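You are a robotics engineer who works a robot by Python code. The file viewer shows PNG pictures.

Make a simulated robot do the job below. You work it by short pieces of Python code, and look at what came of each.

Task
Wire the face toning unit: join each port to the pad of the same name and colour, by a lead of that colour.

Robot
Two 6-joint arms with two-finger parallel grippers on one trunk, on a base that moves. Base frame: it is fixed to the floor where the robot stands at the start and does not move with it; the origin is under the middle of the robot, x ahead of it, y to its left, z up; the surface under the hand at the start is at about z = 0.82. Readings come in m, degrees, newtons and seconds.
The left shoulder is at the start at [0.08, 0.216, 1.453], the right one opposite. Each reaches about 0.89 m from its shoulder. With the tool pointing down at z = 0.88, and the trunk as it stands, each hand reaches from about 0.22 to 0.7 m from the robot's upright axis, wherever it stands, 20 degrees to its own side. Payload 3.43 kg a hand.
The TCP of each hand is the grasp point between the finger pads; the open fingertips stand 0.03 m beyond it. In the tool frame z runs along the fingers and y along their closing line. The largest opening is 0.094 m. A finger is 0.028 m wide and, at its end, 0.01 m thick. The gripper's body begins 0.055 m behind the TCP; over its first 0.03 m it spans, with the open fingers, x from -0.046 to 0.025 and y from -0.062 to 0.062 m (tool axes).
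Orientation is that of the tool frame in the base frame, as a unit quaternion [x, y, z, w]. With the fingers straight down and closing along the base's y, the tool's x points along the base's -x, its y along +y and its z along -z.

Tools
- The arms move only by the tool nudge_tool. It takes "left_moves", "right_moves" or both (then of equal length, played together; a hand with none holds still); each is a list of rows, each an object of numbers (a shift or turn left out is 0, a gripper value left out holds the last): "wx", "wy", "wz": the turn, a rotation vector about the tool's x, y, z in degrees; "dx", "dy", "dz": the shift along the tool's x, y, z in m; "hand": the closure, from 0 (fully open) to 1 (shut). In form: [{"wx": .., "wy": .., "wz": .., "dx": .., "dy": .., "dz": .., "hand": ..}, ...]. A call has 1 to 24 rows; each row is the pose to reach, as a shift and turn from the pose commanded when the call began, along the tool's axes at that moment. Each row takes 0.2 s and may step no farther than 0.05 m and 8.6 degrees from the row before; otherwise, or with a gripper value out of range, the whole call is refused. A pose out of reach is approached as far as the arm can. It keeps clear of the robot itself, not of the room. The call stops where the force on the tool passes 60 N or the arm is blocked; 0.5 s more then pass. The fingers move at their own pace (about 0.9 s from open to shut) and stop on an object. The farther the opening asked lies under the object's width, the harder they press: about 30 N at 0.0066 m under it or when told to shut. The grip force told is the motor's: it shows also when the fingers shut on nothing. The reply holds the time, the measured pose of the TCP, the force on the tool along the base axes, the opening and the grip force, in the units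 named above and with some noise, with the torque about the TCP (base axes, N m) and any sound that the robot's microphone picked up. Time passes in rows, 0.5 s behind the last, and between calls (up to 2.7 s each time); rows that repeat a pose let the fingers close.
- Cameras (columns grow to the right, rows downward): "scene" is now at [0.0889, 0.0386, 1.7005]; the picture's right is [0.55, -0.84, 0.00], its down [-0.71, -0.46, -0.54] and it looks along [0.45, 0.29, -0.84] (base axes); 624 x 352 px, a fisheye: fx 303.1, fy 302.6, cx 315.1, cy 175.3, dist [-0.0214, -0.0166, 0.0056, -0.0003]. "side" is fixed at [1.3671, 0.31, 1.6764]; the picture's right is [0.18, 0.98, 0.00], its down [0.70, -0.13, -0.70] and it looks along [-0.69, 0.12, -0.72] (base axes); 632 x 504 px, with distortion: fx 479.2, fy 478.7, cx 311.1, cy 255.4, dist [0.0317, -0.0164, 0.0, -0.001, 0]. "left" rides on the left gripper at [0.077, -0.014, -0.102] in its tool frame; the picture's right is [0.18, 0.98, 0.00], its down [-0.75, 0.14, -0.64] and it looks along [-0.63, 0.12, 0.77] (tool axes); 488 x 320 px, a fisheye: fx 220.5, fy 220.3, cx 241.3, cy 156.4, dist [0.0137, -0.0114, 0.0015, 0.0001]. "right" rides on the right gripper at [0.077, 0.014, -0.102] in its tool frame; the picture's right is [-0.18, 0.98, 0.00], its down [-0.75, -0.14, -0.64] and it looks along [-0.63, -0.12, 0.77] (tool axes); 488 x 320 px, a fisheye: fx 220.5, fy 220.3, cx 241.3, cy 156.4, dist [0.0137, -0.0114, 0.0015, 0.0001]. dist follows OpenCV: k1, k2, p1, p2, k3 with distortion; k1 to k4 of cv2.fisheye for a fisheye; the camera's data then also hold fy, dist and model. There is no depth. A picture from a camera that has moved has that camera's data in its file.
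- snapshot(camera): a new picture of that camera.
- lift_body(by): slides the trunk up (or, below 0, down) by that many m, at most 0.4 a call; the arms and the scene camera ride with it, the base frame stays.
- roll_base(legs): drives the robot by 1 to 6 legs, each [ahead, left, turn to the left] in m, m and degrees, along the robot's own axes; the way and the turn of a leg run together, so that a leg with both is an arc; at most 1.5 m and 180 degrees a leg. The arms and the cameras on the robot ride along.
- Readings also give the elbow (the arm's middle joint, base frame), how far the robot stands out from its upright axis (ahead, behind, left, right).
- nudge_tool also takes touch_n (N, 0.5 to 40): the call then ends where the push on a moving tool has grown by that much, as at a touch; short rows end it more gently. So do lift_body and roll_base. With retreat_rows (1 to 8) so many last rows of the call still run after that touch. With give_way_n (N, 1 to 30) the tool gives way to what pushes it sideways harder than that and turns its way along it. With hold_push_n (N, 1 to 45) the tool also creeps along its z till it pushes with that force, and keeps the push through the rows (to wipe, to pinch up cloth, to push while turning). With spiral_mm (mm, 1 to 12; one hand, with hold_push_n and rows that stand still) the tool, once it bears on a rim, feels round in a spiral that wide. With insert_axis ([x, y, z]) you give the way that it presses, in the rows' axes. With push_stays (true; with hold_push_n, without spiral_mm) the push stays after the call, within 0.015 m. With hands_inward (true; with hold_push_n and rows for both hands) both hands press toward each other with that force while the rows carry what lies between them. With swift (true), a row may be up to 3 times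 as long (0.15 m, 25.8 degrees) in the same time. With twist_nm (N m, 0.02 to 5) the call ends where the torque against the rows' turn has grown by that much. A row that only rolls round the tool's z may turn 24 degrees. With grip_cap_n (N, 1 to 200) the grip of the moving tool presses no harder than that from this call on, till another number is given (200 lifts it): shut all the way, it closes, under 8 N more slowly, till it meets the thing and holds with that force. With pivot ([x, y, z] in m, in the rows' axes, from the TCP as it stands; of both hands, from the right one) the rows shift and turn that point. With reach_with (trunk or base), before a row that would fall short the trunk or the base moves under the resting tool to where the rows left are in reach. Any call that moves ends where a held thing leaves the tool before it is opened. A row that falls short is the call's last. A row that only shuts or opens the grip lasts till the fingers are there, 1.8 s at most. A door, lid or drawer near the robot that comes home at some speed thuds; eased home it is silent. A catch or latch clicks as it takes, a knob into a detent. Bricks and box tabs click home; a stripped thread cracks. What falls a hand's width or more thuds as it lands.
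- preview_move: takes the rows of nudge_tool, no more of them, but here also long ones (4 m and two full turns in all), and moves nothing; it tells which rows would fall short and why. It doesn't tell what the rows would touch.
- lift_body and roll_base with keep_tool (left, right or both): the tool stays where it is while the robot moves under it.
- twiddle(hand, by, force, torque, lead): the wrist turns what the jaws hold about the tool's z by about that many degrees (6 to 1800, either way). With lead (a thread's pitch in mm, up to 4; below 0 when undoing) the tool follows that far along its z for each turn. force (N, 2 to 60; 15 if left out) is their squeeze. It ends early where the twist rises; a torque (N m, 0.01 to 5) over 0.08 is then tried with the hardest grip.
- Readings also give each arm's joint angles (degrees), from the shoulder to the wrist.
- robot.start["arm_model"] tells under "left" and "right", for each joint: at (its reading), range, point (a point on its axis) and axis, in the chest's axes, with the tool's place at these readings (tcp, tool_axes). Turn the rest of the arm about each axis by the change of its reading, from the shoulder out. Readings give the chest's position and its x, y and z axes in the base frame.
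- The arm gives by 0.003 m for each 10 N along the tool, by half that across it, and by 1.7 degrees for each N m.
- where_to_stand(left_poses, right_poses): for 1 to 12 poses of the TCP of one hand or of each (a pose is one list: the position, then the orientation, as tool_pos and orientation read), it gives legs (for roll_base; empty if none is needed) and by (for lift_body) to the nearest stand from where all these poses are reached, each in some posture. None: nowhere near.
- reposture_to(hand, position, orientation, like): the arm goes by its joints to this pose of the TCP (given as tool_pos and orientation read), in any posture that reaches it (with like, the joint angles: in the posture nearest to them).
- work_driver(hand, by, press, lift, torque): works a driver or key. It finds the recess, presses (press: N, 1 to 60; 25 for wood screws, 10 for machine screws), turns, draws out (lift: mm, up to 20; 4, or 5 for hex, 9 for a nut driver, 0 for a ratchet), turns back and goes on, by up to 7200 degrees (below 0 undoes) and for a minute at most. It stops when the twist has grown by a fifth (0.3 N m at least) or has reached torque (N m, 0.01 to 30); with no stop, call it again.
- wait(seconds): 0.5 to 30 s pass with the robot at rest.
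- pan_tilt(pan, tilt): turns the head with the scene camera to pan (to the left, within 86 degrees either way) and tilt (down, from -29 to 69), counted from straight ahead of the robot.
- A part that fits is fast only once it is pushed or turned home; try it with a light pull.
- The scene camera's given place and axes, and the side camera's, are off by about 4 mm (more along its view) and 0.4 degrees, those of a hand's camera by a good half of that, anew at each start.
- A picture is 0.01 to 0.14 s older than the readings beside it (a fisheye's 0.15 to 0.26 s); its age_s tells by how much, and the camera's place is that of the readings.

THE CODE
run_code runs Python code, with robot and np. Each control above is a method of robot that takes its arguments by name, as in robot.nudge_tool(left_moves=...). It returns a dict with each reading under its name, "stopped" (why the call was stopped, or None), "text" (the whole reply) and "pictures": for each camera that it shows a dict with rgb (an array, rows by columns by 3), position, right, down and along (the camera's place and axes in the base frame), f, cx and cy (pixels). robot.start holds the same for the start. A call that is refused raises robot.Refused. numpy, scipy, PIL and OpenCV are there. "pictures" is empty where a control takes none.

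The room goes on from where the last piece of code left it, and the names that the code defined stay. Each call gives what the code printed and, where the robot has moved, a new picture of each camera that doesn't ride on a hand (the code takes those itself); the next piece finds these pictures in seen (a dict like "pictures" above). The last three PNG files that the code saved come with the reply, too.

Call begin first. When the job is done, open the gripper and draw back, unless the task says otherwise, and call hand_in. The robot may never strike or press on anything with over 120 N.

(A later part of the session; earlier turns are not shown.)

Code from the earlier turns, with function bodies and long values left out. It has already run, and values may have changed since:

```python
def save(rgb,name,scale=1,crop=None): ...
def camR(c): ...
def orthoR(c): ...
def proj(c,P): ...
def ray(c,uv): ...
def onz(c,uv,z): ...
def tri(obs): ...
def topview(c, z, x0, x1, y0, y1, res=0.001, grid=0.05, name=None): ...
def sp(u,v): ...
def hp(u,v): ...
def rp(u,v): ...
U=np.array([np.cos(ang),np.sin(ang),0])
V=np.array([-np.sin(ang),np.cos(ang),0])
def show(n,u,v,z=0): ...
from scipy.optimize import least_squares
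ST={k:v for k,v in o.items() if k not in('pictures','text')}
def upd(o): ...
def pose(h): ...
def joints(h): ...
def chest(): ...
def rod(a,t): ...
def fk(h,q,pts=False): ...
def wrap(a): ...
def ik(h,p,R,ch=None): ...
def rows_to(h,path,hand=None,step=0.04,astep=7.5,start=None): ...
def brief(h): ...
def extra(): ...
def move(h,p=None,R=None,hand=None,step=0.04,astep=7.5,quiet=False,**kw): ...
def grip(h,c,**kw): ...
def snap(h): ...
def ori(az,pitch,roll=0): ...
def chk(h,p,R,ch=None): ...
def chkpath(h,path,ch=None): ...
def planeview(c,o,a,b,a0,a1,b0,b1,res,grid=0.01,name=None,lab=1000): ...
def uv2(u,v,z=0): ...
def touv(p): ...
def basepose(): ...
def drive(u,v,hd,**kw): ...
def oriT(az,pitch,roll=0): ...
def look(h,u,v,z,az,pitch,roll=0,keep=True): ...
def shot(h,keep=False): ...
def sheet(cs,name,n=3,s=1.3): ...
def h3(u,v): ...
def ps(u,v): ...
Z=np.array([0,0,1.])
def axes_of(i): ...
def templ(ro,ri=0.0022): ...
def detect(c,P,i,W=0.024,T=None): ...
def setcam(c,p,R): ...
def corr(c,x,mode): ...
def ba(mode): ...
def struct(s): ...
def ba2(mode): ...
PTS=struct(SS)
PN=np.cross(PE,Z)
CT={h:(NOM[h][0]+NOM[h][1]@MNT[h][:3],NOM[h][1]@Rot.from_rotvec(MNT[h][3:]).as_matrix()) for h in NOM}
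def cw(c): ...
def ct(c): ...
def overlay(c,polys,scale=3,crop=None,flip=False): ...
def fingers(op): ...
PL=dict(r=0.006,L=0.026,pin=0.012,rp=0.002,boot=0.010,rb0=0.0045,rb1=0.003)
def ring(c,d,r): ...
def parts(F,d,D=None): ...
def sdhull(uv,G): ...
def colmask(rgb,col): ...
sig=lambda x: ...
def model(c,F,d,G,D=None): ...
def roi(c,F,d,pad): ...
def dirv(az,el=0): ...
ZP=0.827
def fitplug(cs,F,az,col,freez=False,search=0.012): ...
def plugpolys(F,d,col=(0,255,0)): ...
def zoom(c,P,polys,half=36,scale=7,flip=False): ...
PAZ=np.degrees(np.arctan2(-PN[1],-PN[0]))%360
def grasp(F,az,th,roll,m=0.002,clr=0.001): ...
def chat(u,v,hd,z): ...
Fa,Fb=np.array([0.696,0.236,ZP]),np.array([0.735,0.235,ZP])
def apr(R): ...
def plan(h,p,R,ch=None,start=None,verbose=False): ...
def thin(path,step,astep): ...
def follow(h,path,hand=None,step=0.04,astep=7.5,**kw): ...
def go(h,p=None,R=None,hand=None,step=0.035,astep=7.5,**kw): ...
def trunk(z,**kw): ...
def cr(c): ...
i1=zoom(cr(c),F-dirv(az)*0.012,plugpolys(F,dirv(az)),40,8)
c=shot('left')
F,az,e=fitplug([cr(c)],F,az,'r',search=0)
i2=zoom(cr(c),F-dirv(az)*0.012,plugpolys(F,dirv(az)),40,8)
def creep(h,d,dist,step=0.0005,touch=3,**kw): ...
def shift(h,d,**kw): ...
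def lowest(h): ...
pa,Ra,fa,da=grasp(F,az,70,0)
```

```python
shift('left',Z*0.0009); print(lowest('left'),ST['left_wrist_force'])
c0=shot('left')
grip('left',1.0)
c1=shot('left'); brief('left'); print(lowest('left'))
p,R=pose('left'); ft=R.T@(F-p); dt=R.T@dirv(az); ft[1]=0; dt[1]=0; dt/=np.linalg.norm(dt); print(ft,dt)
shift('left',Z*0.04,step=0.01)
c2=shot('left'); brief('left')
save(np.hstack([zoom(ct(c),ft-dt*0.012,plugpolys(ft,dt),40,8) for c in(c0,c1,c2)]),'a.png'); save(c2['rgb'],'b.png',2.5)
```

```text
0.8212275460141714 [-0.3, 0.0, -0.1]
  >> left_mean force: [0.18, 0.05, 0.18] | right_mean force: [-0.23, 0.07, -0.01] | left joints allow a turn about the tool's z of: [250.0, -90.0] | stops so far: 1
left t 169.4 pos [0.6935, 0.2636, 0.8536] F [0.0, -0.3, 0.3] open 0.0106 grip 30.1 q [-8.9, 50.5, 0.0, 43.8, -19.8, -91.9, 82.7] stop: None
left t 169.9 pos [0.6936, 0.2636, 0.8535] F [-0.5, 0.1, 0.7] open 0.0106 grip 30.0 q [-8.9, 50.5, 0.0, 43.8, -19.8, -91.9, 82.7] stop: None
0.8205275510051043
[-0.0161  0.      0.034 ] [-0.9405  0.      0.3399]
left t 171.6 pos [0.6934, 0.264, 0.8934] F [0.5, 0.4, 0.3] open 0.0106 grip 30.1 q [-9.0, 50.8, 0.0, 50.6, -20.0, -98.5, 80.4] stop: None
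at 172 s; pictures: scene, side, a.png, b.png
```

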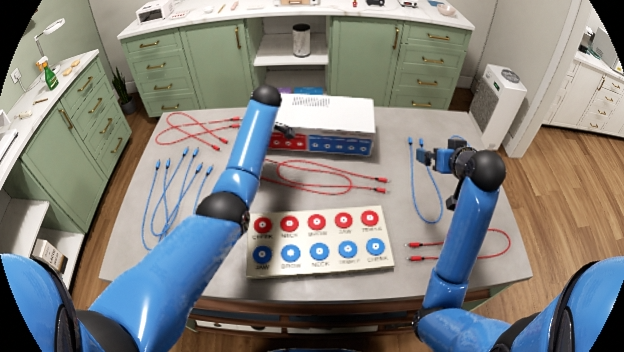

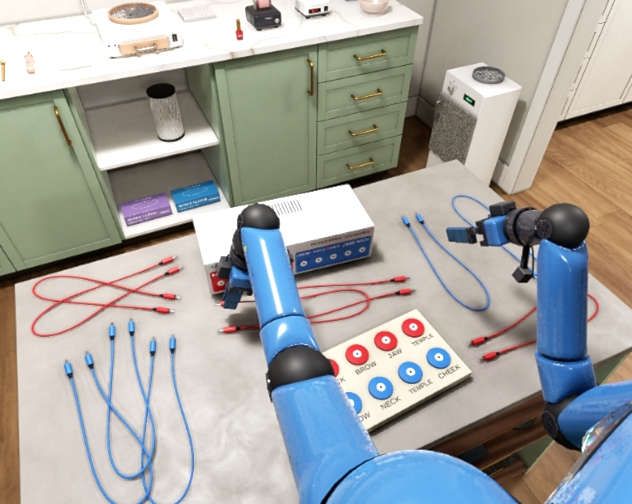

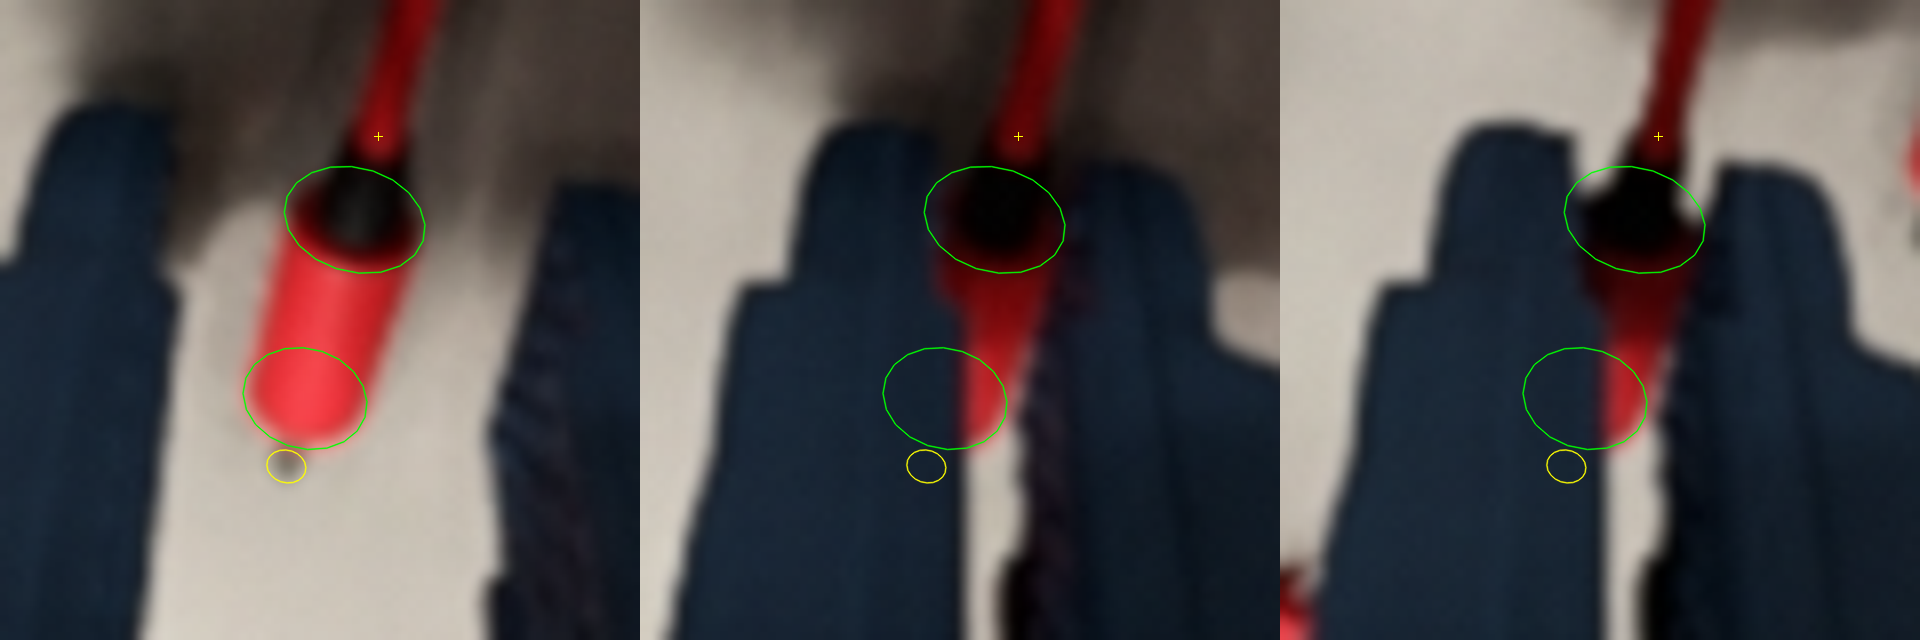

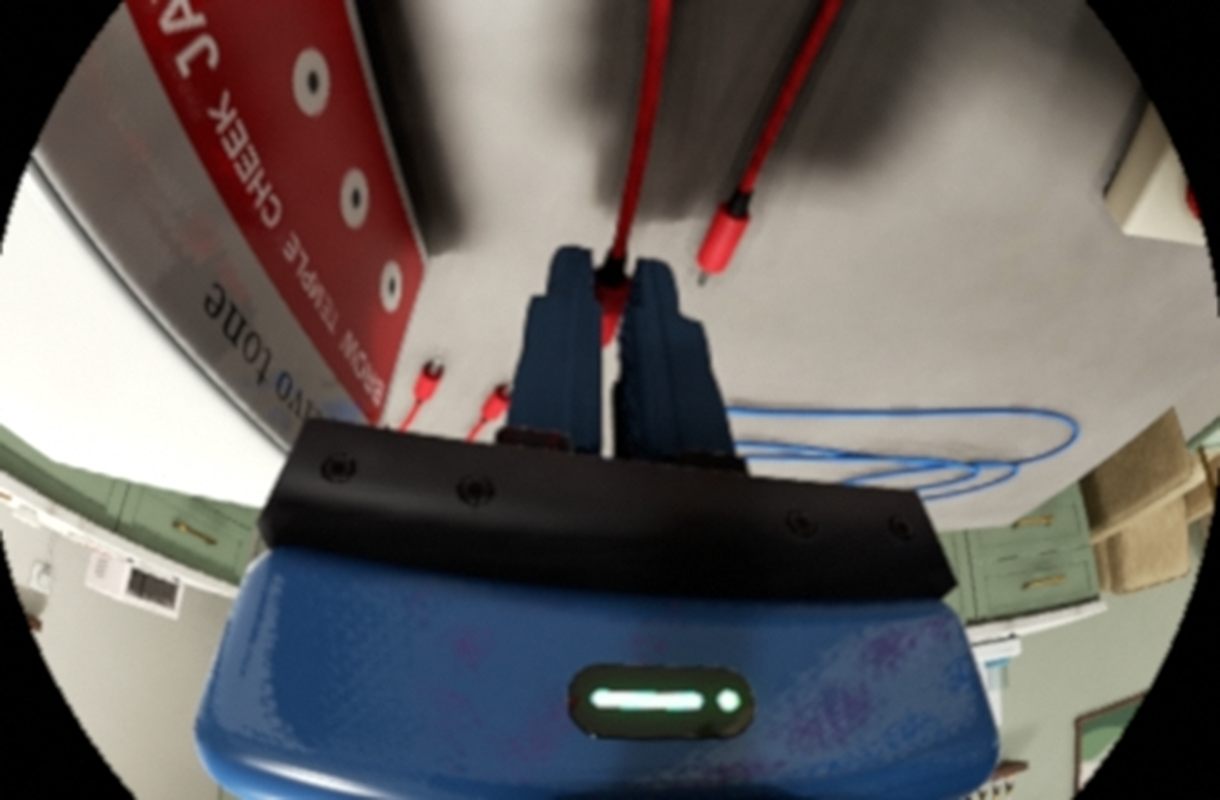

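```python
HELD={}
def heldgeom(R,F,p,az,roll,hgt=0.0054):
    d=dirv(az); s=1 if abs(roll)<90 else -1
    A=R@np.array([0.014*s,0,0.03]); v=F-p; v[2]=A[2]+hgt
    f=R.T@v; f[1]=0; dt=R.T@d; dt[1]=0
    return f,dt/np.linalg.norm(dt)
HELD['left']=heldgeom(c0['tR'],F,c0['tp'],az,0); print(HELD)
def portpose(h,i,gap):
    f,d=HELD[h]; th=np.degrees(np.arctan2(abs(d[0]),d[2])); R=ori(PAZ,th,0 if d[0]<0 else 180)
    return PTS[i]+PN*(gap+PL['pin'])-R@f,R
p,R=portpose('left',0,0.03)
go('left',p+[0.02,0,0.02],R,step=0.02,astep=6); go('left',p,R,step=0.01)
c=shot('left'); save(c['rgb'],'a.png',2.5)
print(touv(p)); 
for az_ in(250,265): print(chk('right',uv2(0.73,0.17,0.885),oriT(az_,45)))
```

```text
{'left': (array([-0.0159,  0.    ,  0.035 ]), array([-0.9405,  0.    ,  0.3399]))}
[0.7335 0.0766 0.8868]
(np.float64(39.8), array([-18.,  50.,   0.,  42.,  38., -66., -60.]))
None
at 178 s; pictures: scene, side, a.png
```

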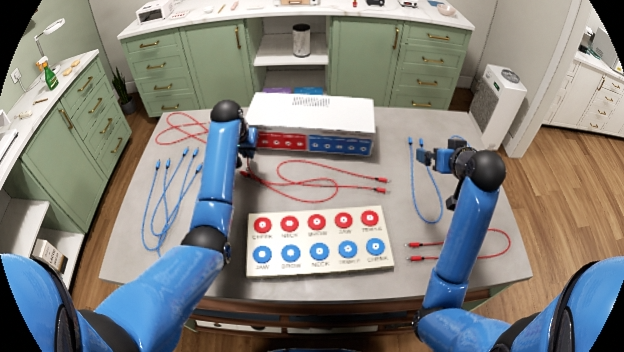

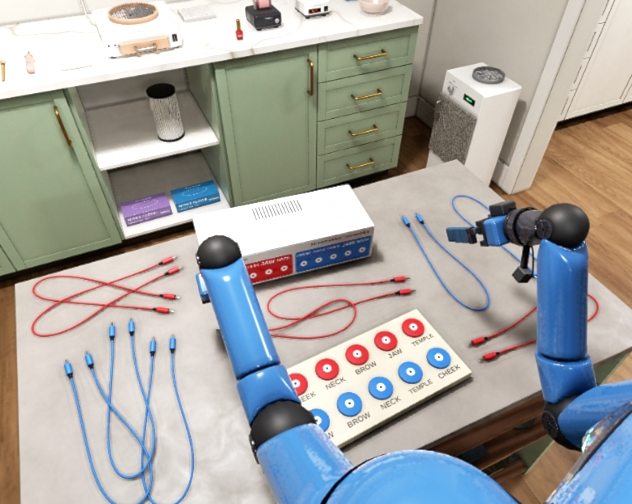

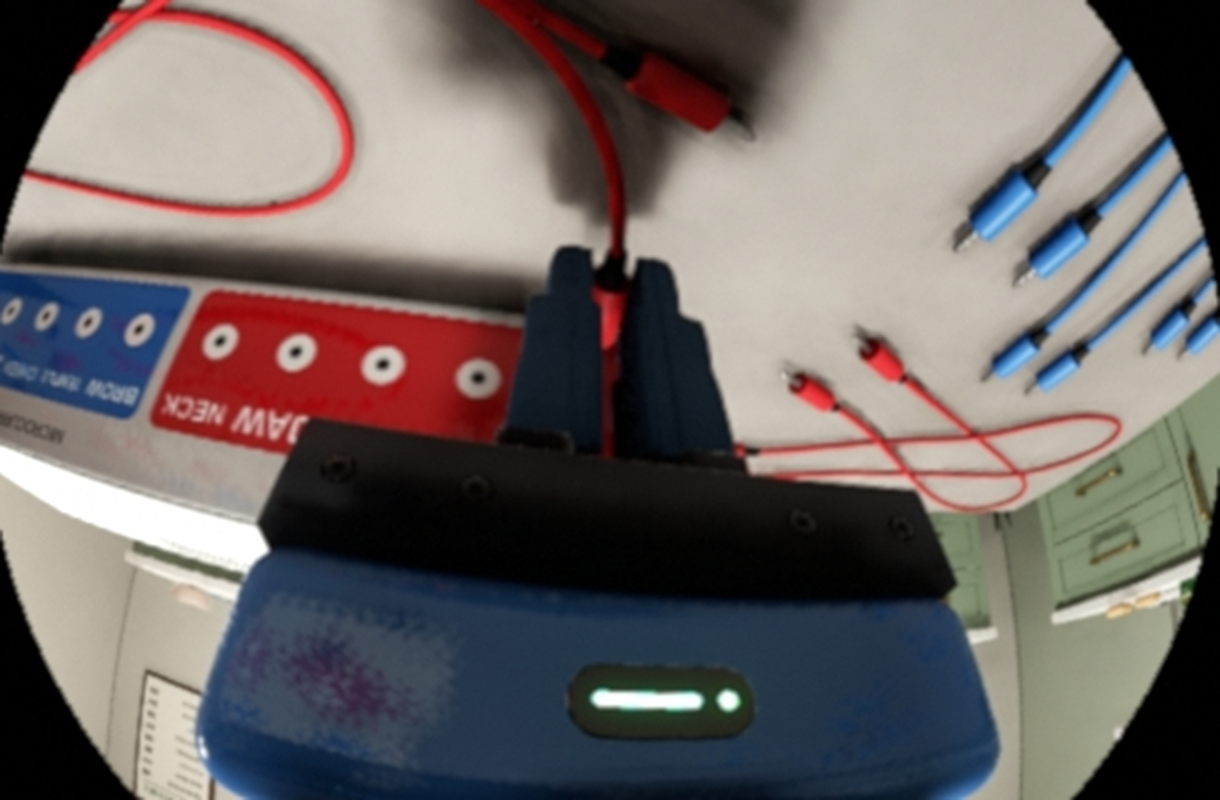

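```python
go('right',uv2(0.80,0.30,0.98),oriT(235,50))
go('right',uv2(0.765,0.185,0.895),oriT(250,50),step=0.02)
c=shot('right'); save(c['rgb'],'a.png',2.5); cs=c
def locate(c,idx=range(20),W=0.016,thr=0.86,verbose=True):
    """camera pose in the world, corrected by the sockets in view"""
    c0=cw(c); c1=cr(c); c0['position']=(c0['position']+c1['position'])/2; ob=[]
    for i in idx:
        d=detect(c0,PTS[i],i,W)
        if d and d[1]>thr: ob.append((i,d[0]))
    if not ob: 
        if verbose: print('no sockets seen')
        return c0
    I=[o[0] for o in ob]; UV=np.array([o[1] for o in ob])
    def f(x): return np.r_[(proj(corr(c0,x,'cam'),PTS[I])-UV).ravel()/0.15,x[:3]/0.001,x[3:]/0.0006]
    s=least_squares(f,np.zeros(6),x_scale=0.001,loss='soft_l1',f_scale=2); cc=corr(c0,s.x,'cam')
    if verbose: print('sockets',I,'shift mm',np.round((cc['position']-c0['position'])*1000,1),'rms px %.2f'%(0.15*np.sqrt(np.mean(s.fun[:-6]**2))))
    cc['n']=len(I); return cc
def toolfrom(cc):
    t,Rc=CT[cc['hand']]; R=orthoR(cc)@Rc.T; return cc['position']-R@t,R
cR=locate(cs); cL=locate(shot('left')); p,R=toolfrom(cL); print(p,pose('left')[0])
f,d=HELD['left']; polys=plugpolys(p+R@f,R@d)+[(p+np.array(q)@R.T,col) for q,col in fingers(0.0106)]+[([PTS[0],PTS[0]+PN*0.03],(0,255,255))]
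save(zoom(cR,p+R@f,polys,50,10,True),'b.png')
```

```text
sockets [0, 1, 3, 4, 5] shift mm [-0.7  1.2 -1.5] rms px 0.14
sockets [1, 2, 5, 6, 7] shift mm [0.3 0.5 0.2] rms px 0.12
[0.6946 0.2463 0.8882] [0.6948 0.246  0.8887]
at 183 s; pictures: scene, side, a.png, b.png
```

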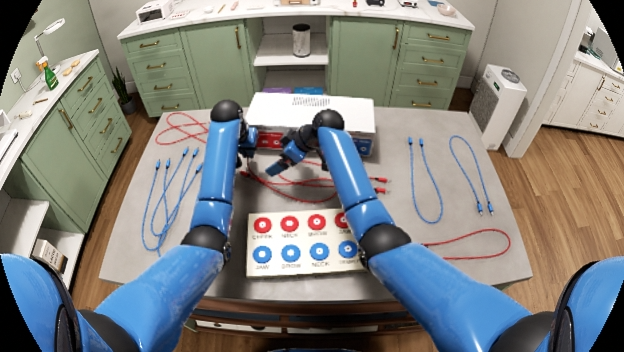

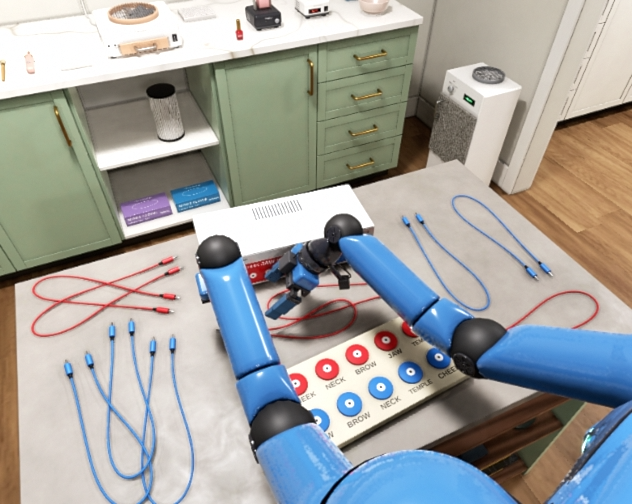

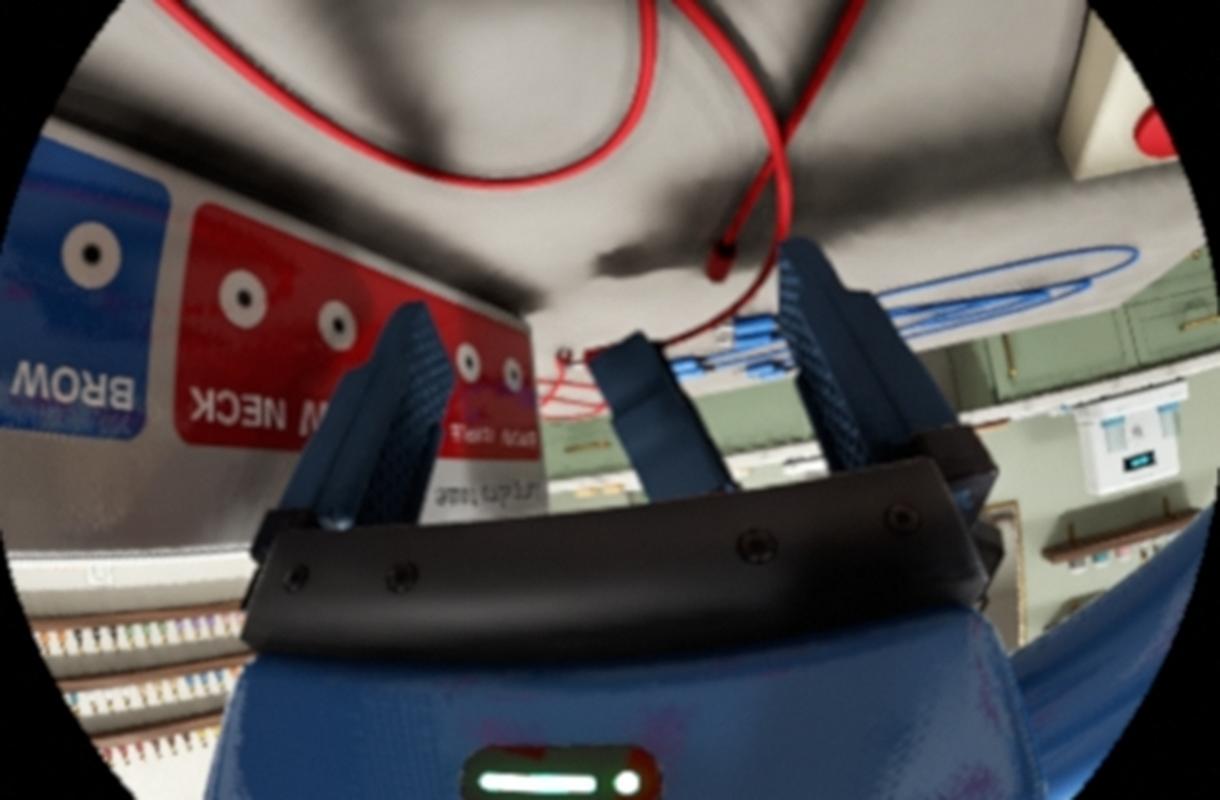

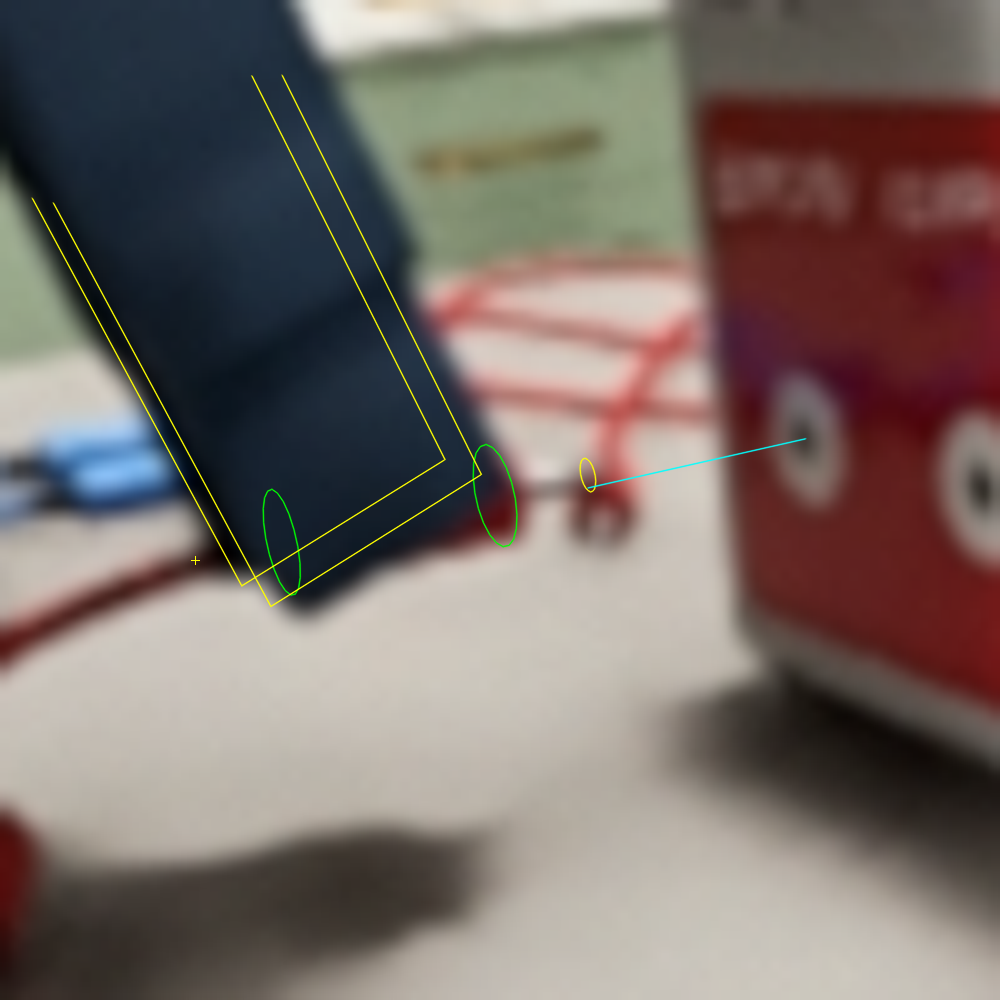

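```python
def tipstate(h,i,verbose=True,c=None):
    c=c or shot(h); cc=locate(c,verbose=verbose); p,R=toolfrom(cc); f,d=HELD[h]
    tip=p+R@(f+d*PL['pin']); n=PN if i<10 else Z; e=tip-PTS[i]; gap=e@n
    if verbose: print('gap %.1f lateral'%(gap*1000),np.round((e-n*gap)*1000,1),'tilt %.1f'%np.degrees(np.arccos(np.clip(-(R@d)@n,-1,1))))
    return e,cc
def align(h,i,gap,n=2):
    nn=PN if i<10 else Z
    for k in range(n):
        e,cc=tipstate(h,i); dv=nn*gap-e
        if np.linalg.norm(dv)<0.0004: break
        shift(h,dv,step=0.006)
    return cc
align('left',0,0.004,3)
for k in range(7):
    creep('left',-PN,0.002,0.0005,8); upd(robot.wait(seconds=0.5)); print(k,ST['left_tool_pos'],[x for x in ST['text'].split('\n') if 'left_mean' in x or 'sound' in x])
    if np.array(ST['left_wrist_force'])@PN>4: break
e,cL=tipstate('left',0); cR=locate(shot('right')); p,R=toolfrom(cL)
polys=plugpolys(p+R@f,R@d)+[([PTS[0],PTS[0]+PN*0.03],(0,255,255))]
save(zoom(cR,p+R@f,polys,40,10,True),'b.png'); print(ST['text'])
```

```text
sockets [1, 2, 5, 6, 7] shift mm [0.3 0.5 0.2] rms px 0.12
gap 29.5 lateral [ 0.1 -0.6  1.4] tilt 0.1
sockets [1, 2, 6] shift mm [-0.1 -0.3 -0.3] rms px 0.14
gap 3.8 lateral [ 0.1 -0.6 -0.5] tilt 0.1
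sockets [1, 2, 6] shift mm [ 0.5 -0.3 -0.1] rms px 0.15
gap 4.2 lateral [-0.   0.3 -0.3] tilt 0.0
0 [0.6666, 0.2443, 0.8878] ['left_mean force: [-0.48, -0.23, -0.43]']
1 [0.6654, 0.2435, 0.8864] ['left_mean force: [1.86, 0.49, -2.17]']
2 [0.6637, 0.2437, 0.8878] ['left_mean force: [3.1, 1.05, -1.88]']
3 [0.6613, 0.243, 0.8863] ['left_mean force: [2.2, 0.67, -1.67]']
4 [0.6605, 0.2429, 0.8868] ['left_mean force: [4.24, 1.15, -0.86]']
sockets [1, 2, 6] shift mm [ 0.4 -1.   0. ] rms px 0.16
gap -4.3 lateral [-0.   0.2 -0.3] tilt 0.3
sockets [1, 3, 4, 5] shift mm [-0.6  0.6 -0.6] rms px 0.15
time_s: 196.5
left_tool_pos: [0.6605, 0.2429, 0.8868]
left_orientation: [0.983, 0.069, -0.17, 0.011]
left_wrist_force: [3.2, 1.2, -0.5]
left_mean force: [4.26, 1.09, -0.94]
left_moment: [0.07, -0.16, -0.01]
left_opening: 0.0106
left_gripper_force: 29.5
left_joint angles: [-1.0, 46.1, 0.0, 58.5, 1.7, -85.1, -4.4]
left_elbow: [1.0394, 0.3183, 1.0366]
right_tool_pos: [0.7001, 0.3604, 0.8952]
right_orientation: [0.7, 0.627, -0.254, 0.229]
right_wrist_force: [-0.1, 0.3, -0.1]
right_mean force: [0.03, 0.33, 0.02]
right_moment: [0.01, 0.04, 0.0]
right_opening: 0.0941
right_gripper_force: 0.1
right_joint angles: [-18.2, 42.5, 0.0, 60.3, 31.2, -77.5, -51.6]
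right_elbow: [0.9842, 0.659, 1.0202]
trunk travel left (down, up): [-0.592, 0.248]
robot x, y, heading: [1.3415, 0.6088, -166.3]
stands out: [0.776, 0.349, 0.36, 0.354]
chest position: [1.3445, 0.6126, 1.2601]
chest axes: [[-0.9718, -0.236, 0.0001], [0.236, -0.9718, 0.0], [0.0001, 0.0, 1.0]]
head pan, tilt: [0.0, 50.0]
stops so far: 1
at 196 s; pictures: scene, side, b.png
```

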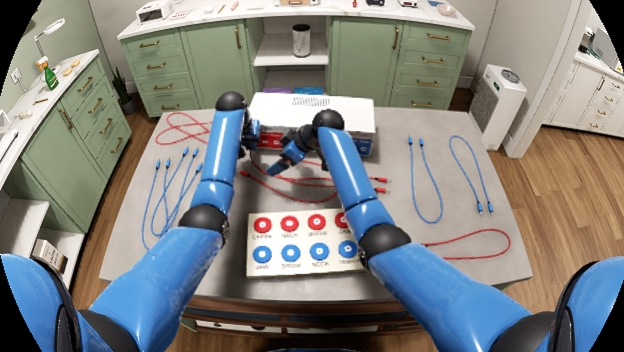

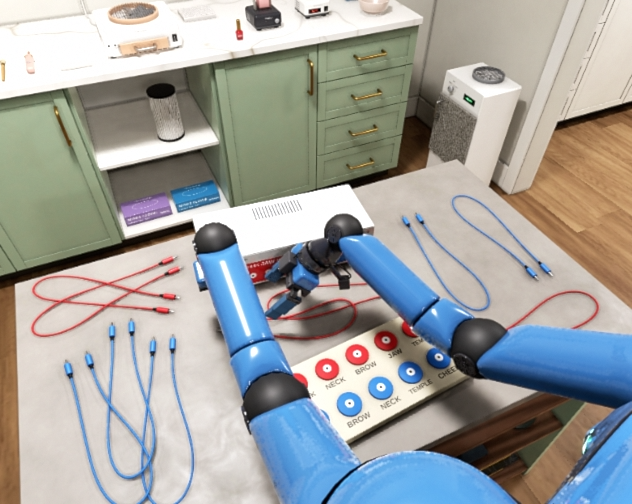

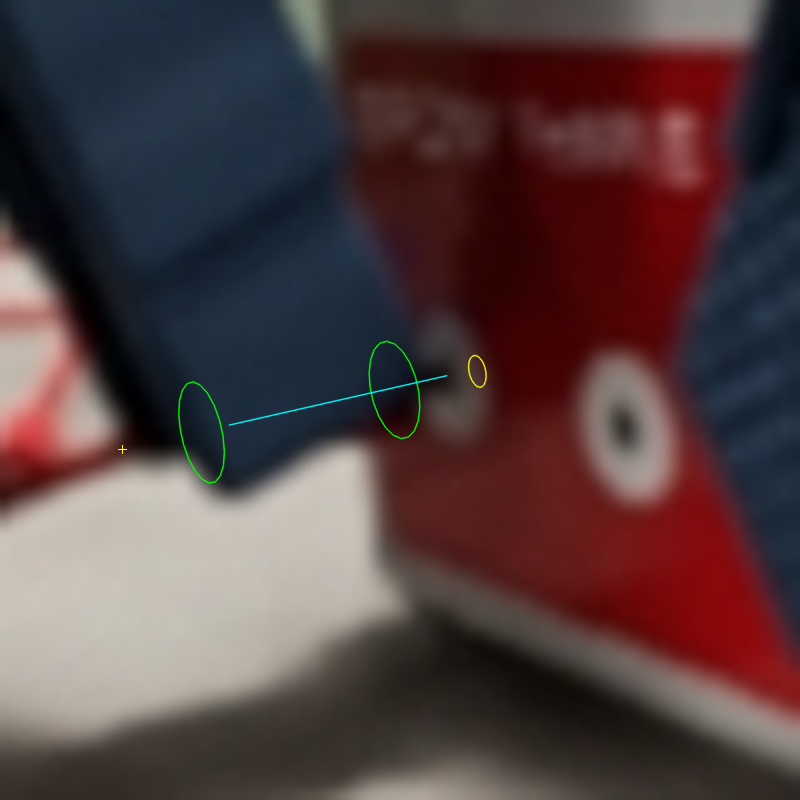

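```python
def meanF(h,t=0.5):
    upd(robot.wait(seconds=t)); return np.array(ST[h+'_mean force'])
def sounds():
    std=set(robot.start.keys())
    return [x for x in ST['text'].split('\n') if x.split(':')[0] not in std and not any(k in x for k in('mean force','joints allow','stops so far'))]
for k in range(12):
    creep('left',-PN,0.0015,0.0005,10); s=sounds(); Fm=meanF('left'); e,_=tipstate('left',0,False)
    print(k,'gap %.1f'%(e@PN*1000),'Fn %.1f'%(Fm@PN),Fm,s,sounds())
    if Fm@PN>14: break
e,cL=tipstate('left',0); cR=locate(shot('right')); p,R=toolfrom(cL)
polys=plugpolys(p+R@f,R@d)+[([PTS[0],PTS[0]+PN*0.03],(0,255,255))]
save(np.hstack([zoom(cR,p+R@f,polys,40,10,True),zoom(cL,p+R@f,polys,40,10,True)]),'b.png')
```

```text
0 gap -5.2 Fn 6.2 [ 6.16  0.82 -1.19] [] []
1 gap -6.1 Fn 8.8 [ 8.58  1.85 -1.42] [] []
2 gap -6.4 Fn 9.8 [ 9.7   1.15 -1.17] [] []
3 gap -9.2 Fn 7.7 [7.67 0.66 0.14] [] []
4 gap -9.9 Fn 7.6 [ 7.39  2.14 -0.72] ['heard: snap'] []
5 gap -10.6 Fn 10.3 [10.12  1.94 -0.78] [] []
6 gap -10.3 Fn 15.5 [15.13  3.35 -0.29] [] []
sockets [1, 2, 3, 6] shift mm [ 0.3  0.4 -0.1] rms px 0.23
gap -10.3 lateral [-0.   0.2 -0.4] tilt 0.9
sockets [1, 3, 4, 5] shift mm [ 0.3  0.4 -1. ] rms px 0.20
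at 210 s; pictures: scene, side, b.png
```

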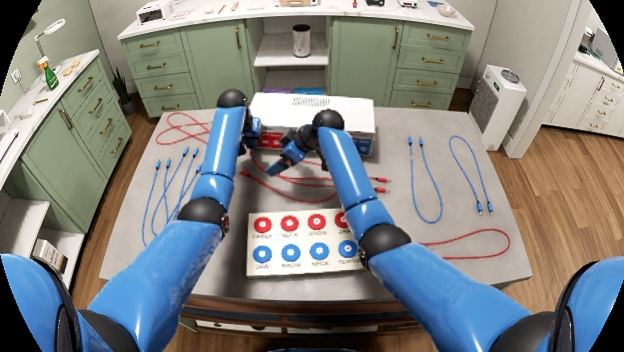

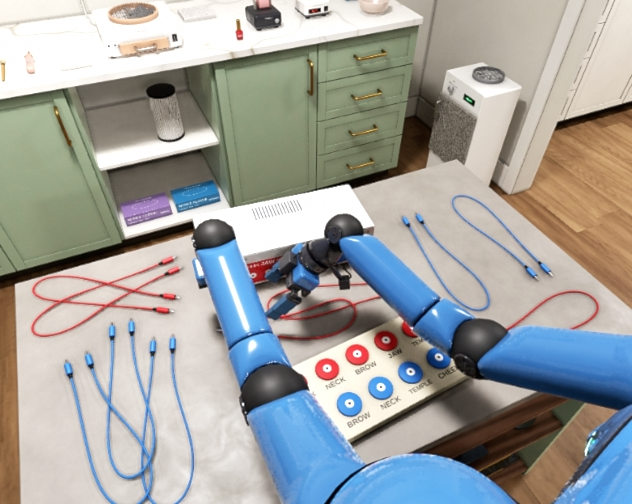

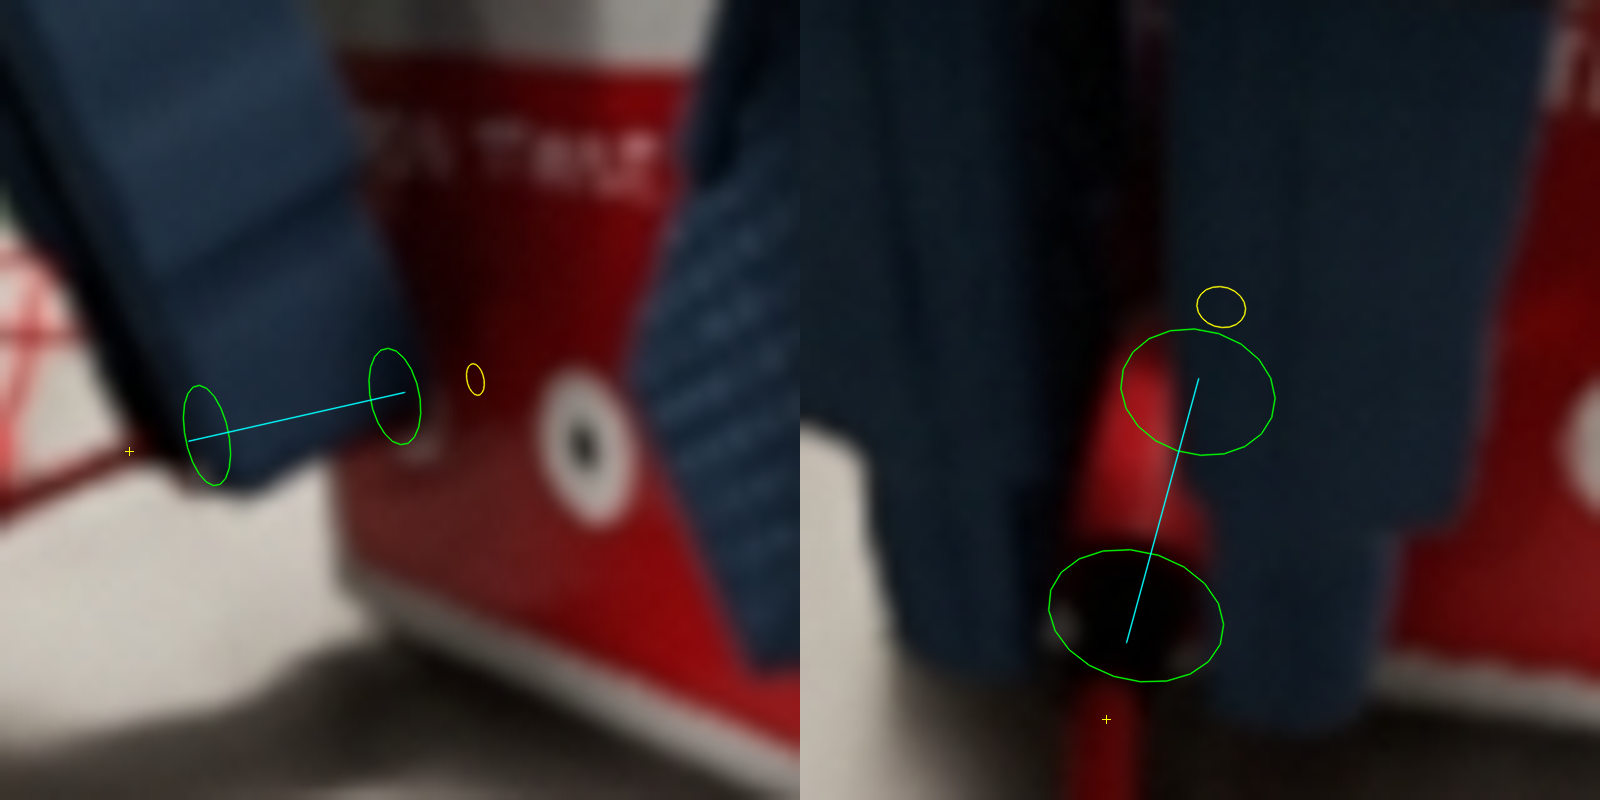

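```python
for k in range(8):
    creep('left',PN,0.001,0.0005,20); s=sounds(); Fm=meanF('left'); e,_=tipstate('left',0,False)
    print(k,'gap %.1f'%(e@PN*1000),'Fn %.1f'%(Fm@PN),Fm,s,sounds())
    if Fm@PN<-1.5: break
creep('left',-PN,0.001,0.0005,20); print(meanF('left'))
grip('left',0.74)
shift('left',Z*0.05+PN*0.015,step=0.01); print(sounds())
cR=locate(shot('right')); cL=locate(shot('left'))
polys=plugpolys(PTS[0],-PN)
save(np.hstack([zoom(cR,PTS[0]+PN*0.012,polys,40,10,True),zoom(cL,PTS[0]+PN*0.012,polys,40,10,True)]),'b.png')
```

```text
0 gap -10.6 Fn 13.0 [12.7   3.33  0.62] [] []
1 gap -10.6 Fn 10.3 [ 9.98  2.93 -1.07] [] []
2 gap -10.5 Fn 8.6 [8.33 2.29 0.14] [] []
3 gap -10.9 Fn 6.3 [6.12 1.37 0.17] [] []
4 gap -10.9 Fn 3.8 [ 3.75  0.93 -1.3 ] [] []
5 gap -10.4 Fn 1.8 [ 1.78  0.51 -2.09] [] []
6 gap -10.9 Fn -1.3 [-1.33  0.03 -1.87] [] []
7 gap -10.8 Fn -4.2 [-4.14 -0.63 -1.6 ] [] []
[-2.11 -0.02 -0.43]
  >> left_mean force: [-0.86, -0.1, -0.36] | right_mean force: [-0.05, -0.03, 0.07] | left joints allow a turn about the tool's z of: [160.0, -170.0] | stops so far: 1
left t 225.6 pos [0.6558, 0.2418, 0.8867] F [0.6, -0.2, 0.6] open 0.0247 grip 0.1 q [-1.1, 46.9, 0.0, 57.0, 1.7, -84.0, -4.3] stop: None
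[]
sockets [1, 3, 4, 5] shift mm [-0.7  0.7 -1.2] rms px 0.14
sockets [1, 2, 6, 7] shift mm [ 0.5 -0.9 -0.6] rms px 0.12
at 228 s; pictures: scene, side, b.png
```

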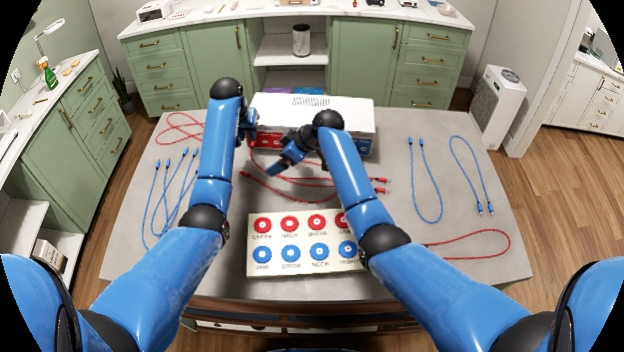

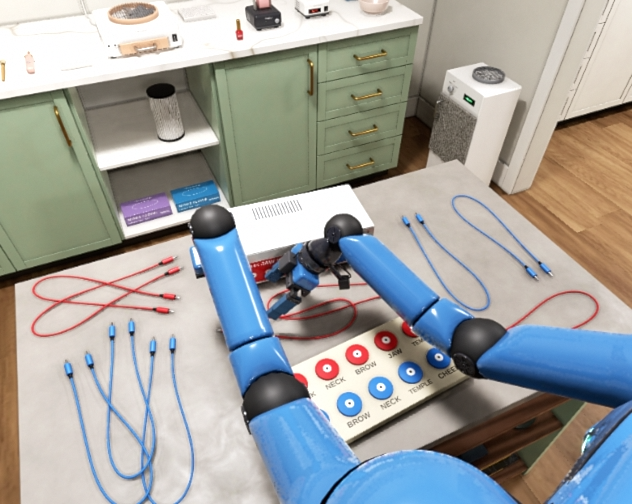

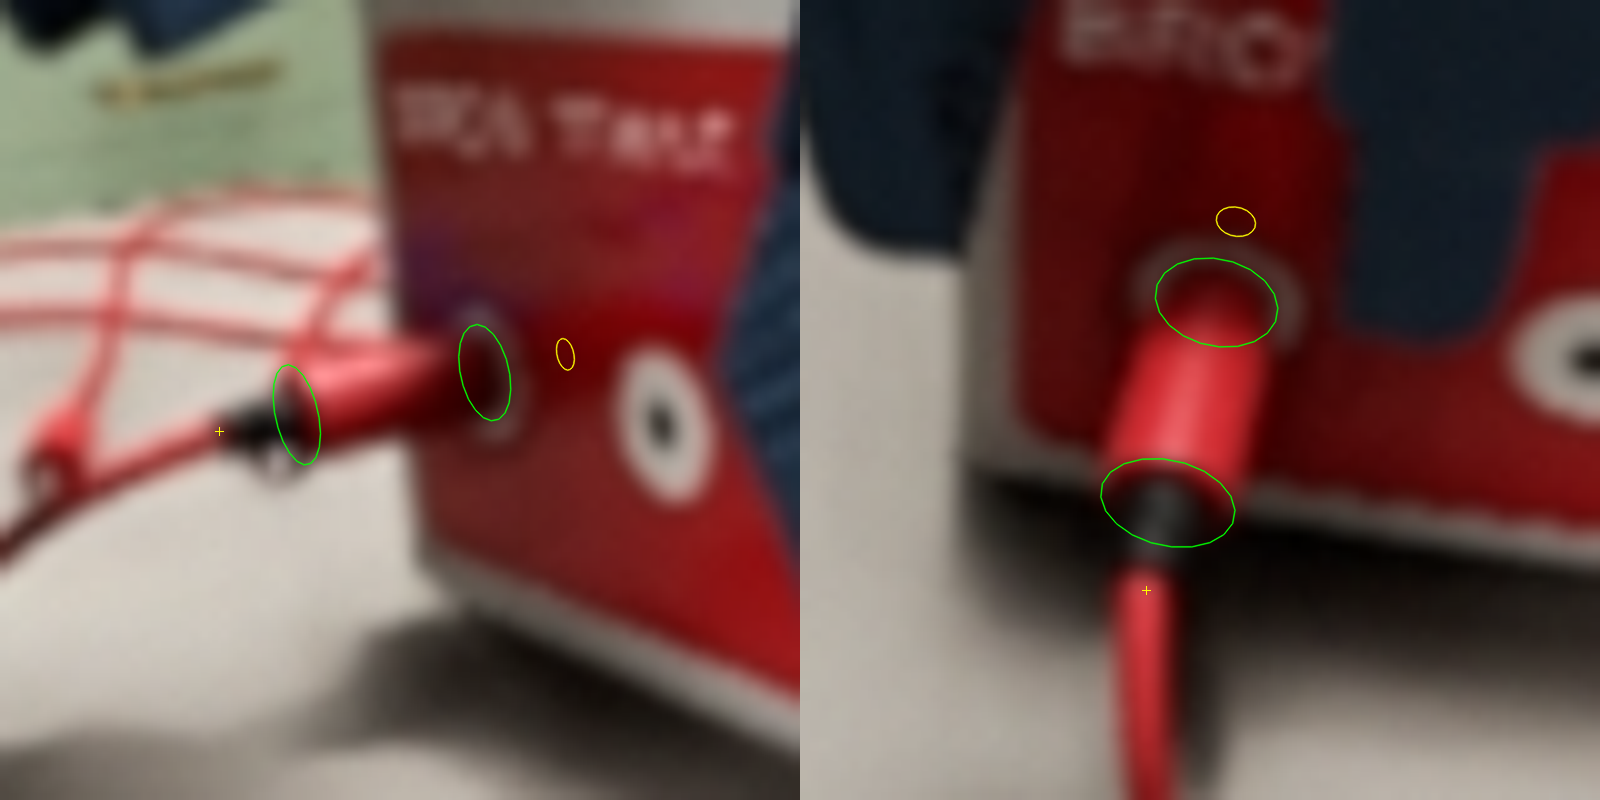

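```python
def tview(c,z=0.824,u0=0.62,u1=1.1,v0=-0.05,v1=0.65,res=0.0005,grid=0.05,name=None):
    return planeview(c,[0,0,z],V,U,v0,v1,u0,u1,res,grid,name,100)
go('right',uv2(0.80,0.34,1.0),oriT(235,45))
go('left',uv2(0.74,0.10,0.99),oriT(175,68))
c=shot('left'); cL=locate(c); save(c['rgb'][::-1,::-1],'a.png',3)
```

```text
sockets [1, 2, 3, 4, 5, 6, 7] shift mm [ 0.1 -2.1 -0.3] rms px 0.06
at 231 s; pictures: scene, side, a.png
```

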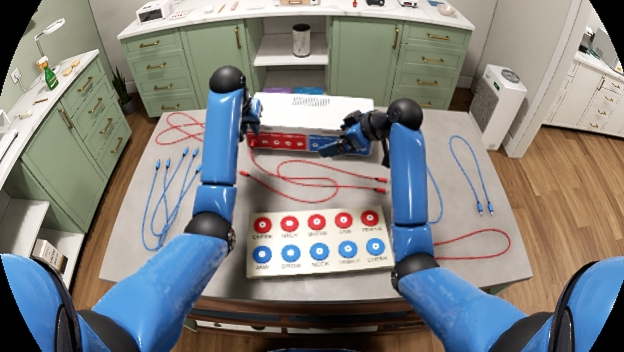

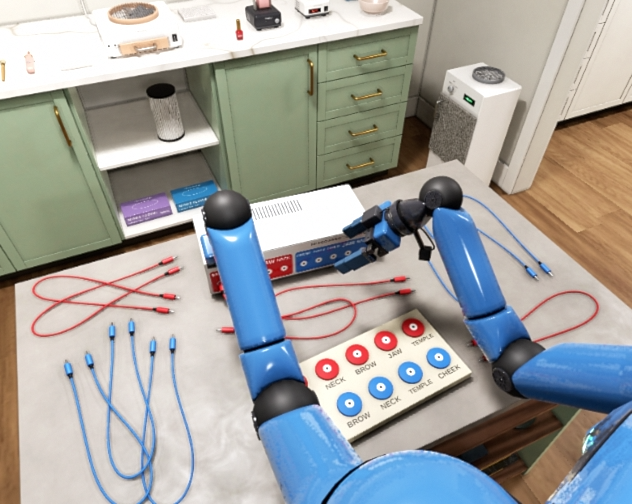

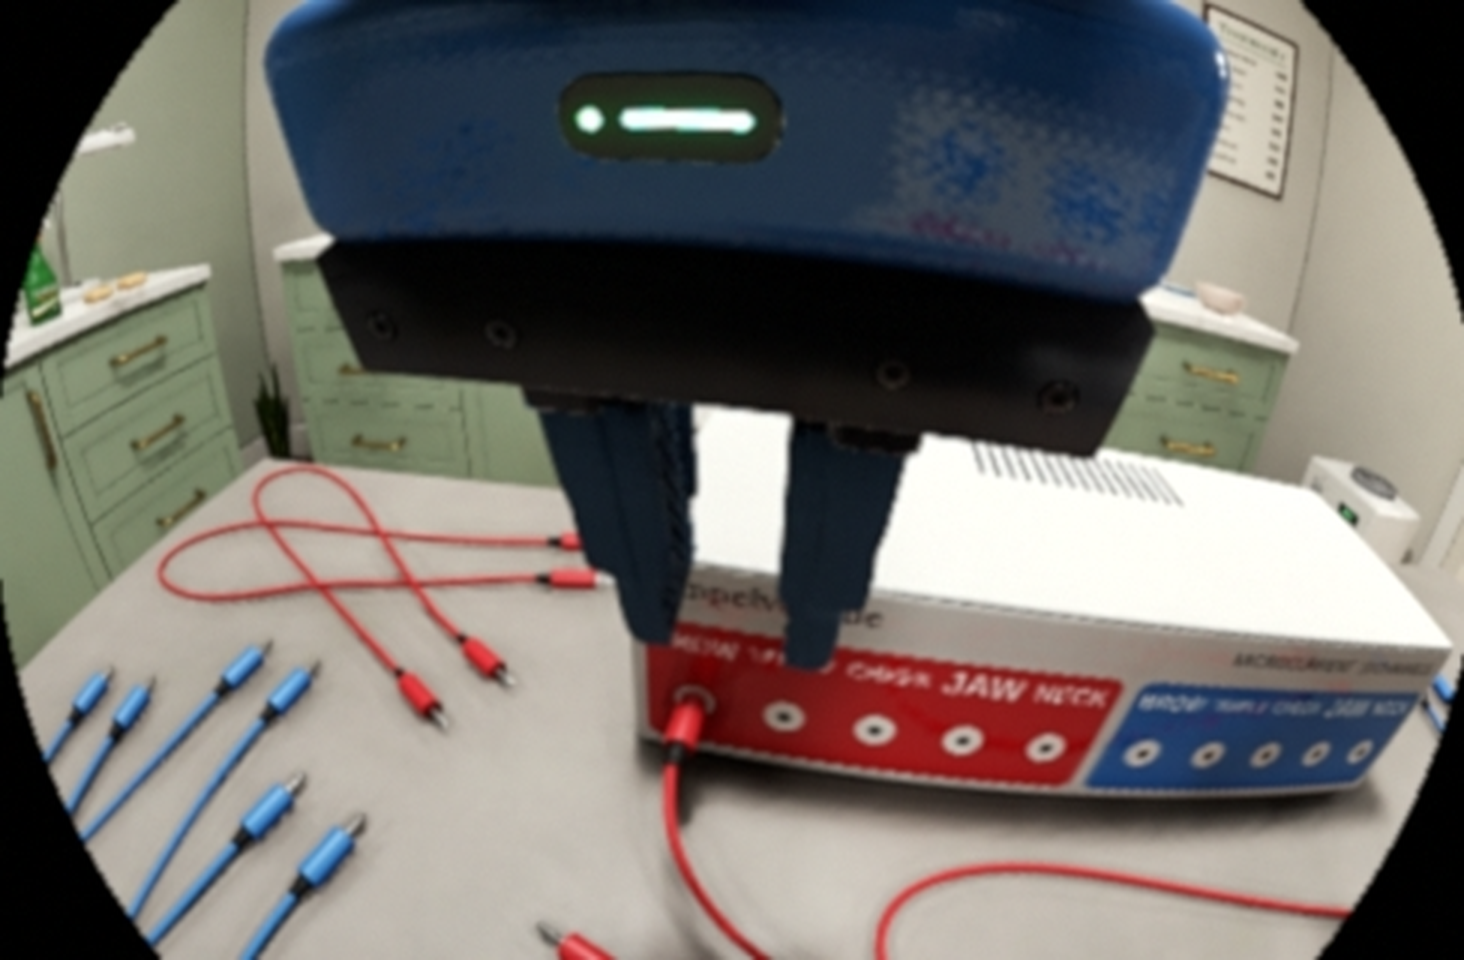

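```python
c=seen['scene']; a=onz(c,(241,172),ZP); b=onz(c,(249,175),ZP); print(a,b)
go('left',uv2(0.88,-0.08,1.02),oriT(200,50))
F0=onz(cL,(487-565/3,319-938/3),ZP); print(F0)
def hover(h,F,az,col,th,roll,up=0.035,op=0.66):
    p,R,_,_=grasp(np.array([F[0],F[1],ZP]),az,th,roll); off=Z*up-(dirv(az)*0.02 if roll else 0)
    p0=pose(h)[0]; q=p+off
    if np.linalg.norm((p0-q)[:2])>0.04:
        go(h,np.array([q[0],q[1],max(q[2]+0.04,min(p0[2],0.98))]),R,hand=op)
    go(h,q,R,hand=op,step=0.02)
    c=cr(shot(h)); F,az,e=fitplug([c],F,az,col); print('plug',F,'az %.1f err %.2f'%(az,e))
    return F,az,c
def fitimg(c,F,az): return zoom(c,F-dirv(az)*0.012,plugpolys(F,dirv(az)),40,8)
F,az,c=hover('right',F0,265,'r',42,180)
save(fitimg(c,F,az),'a.png'); save(c['rgb'],'b.png',2.5); brief('right')
```

```text
[0.7178 0.2263 0.827 ] [0.7231 0.2555 0.827 ]
[0.73   0.2295 0.827 ]
plug [0.7317 0.231  0.827 ] az 258.5 err 0.13
right t 243.9 pos [0.7335, 0.2831, 0.8873] F [-0.2, -0.5, -0.2] open 0.0316 grip 0.3 q [-24.4, 43.0, 0.0, 54.2, 36.8, -64.9, 126.9] stop: None
at 244 s; pictures: scene, side, a.png, b.png
```

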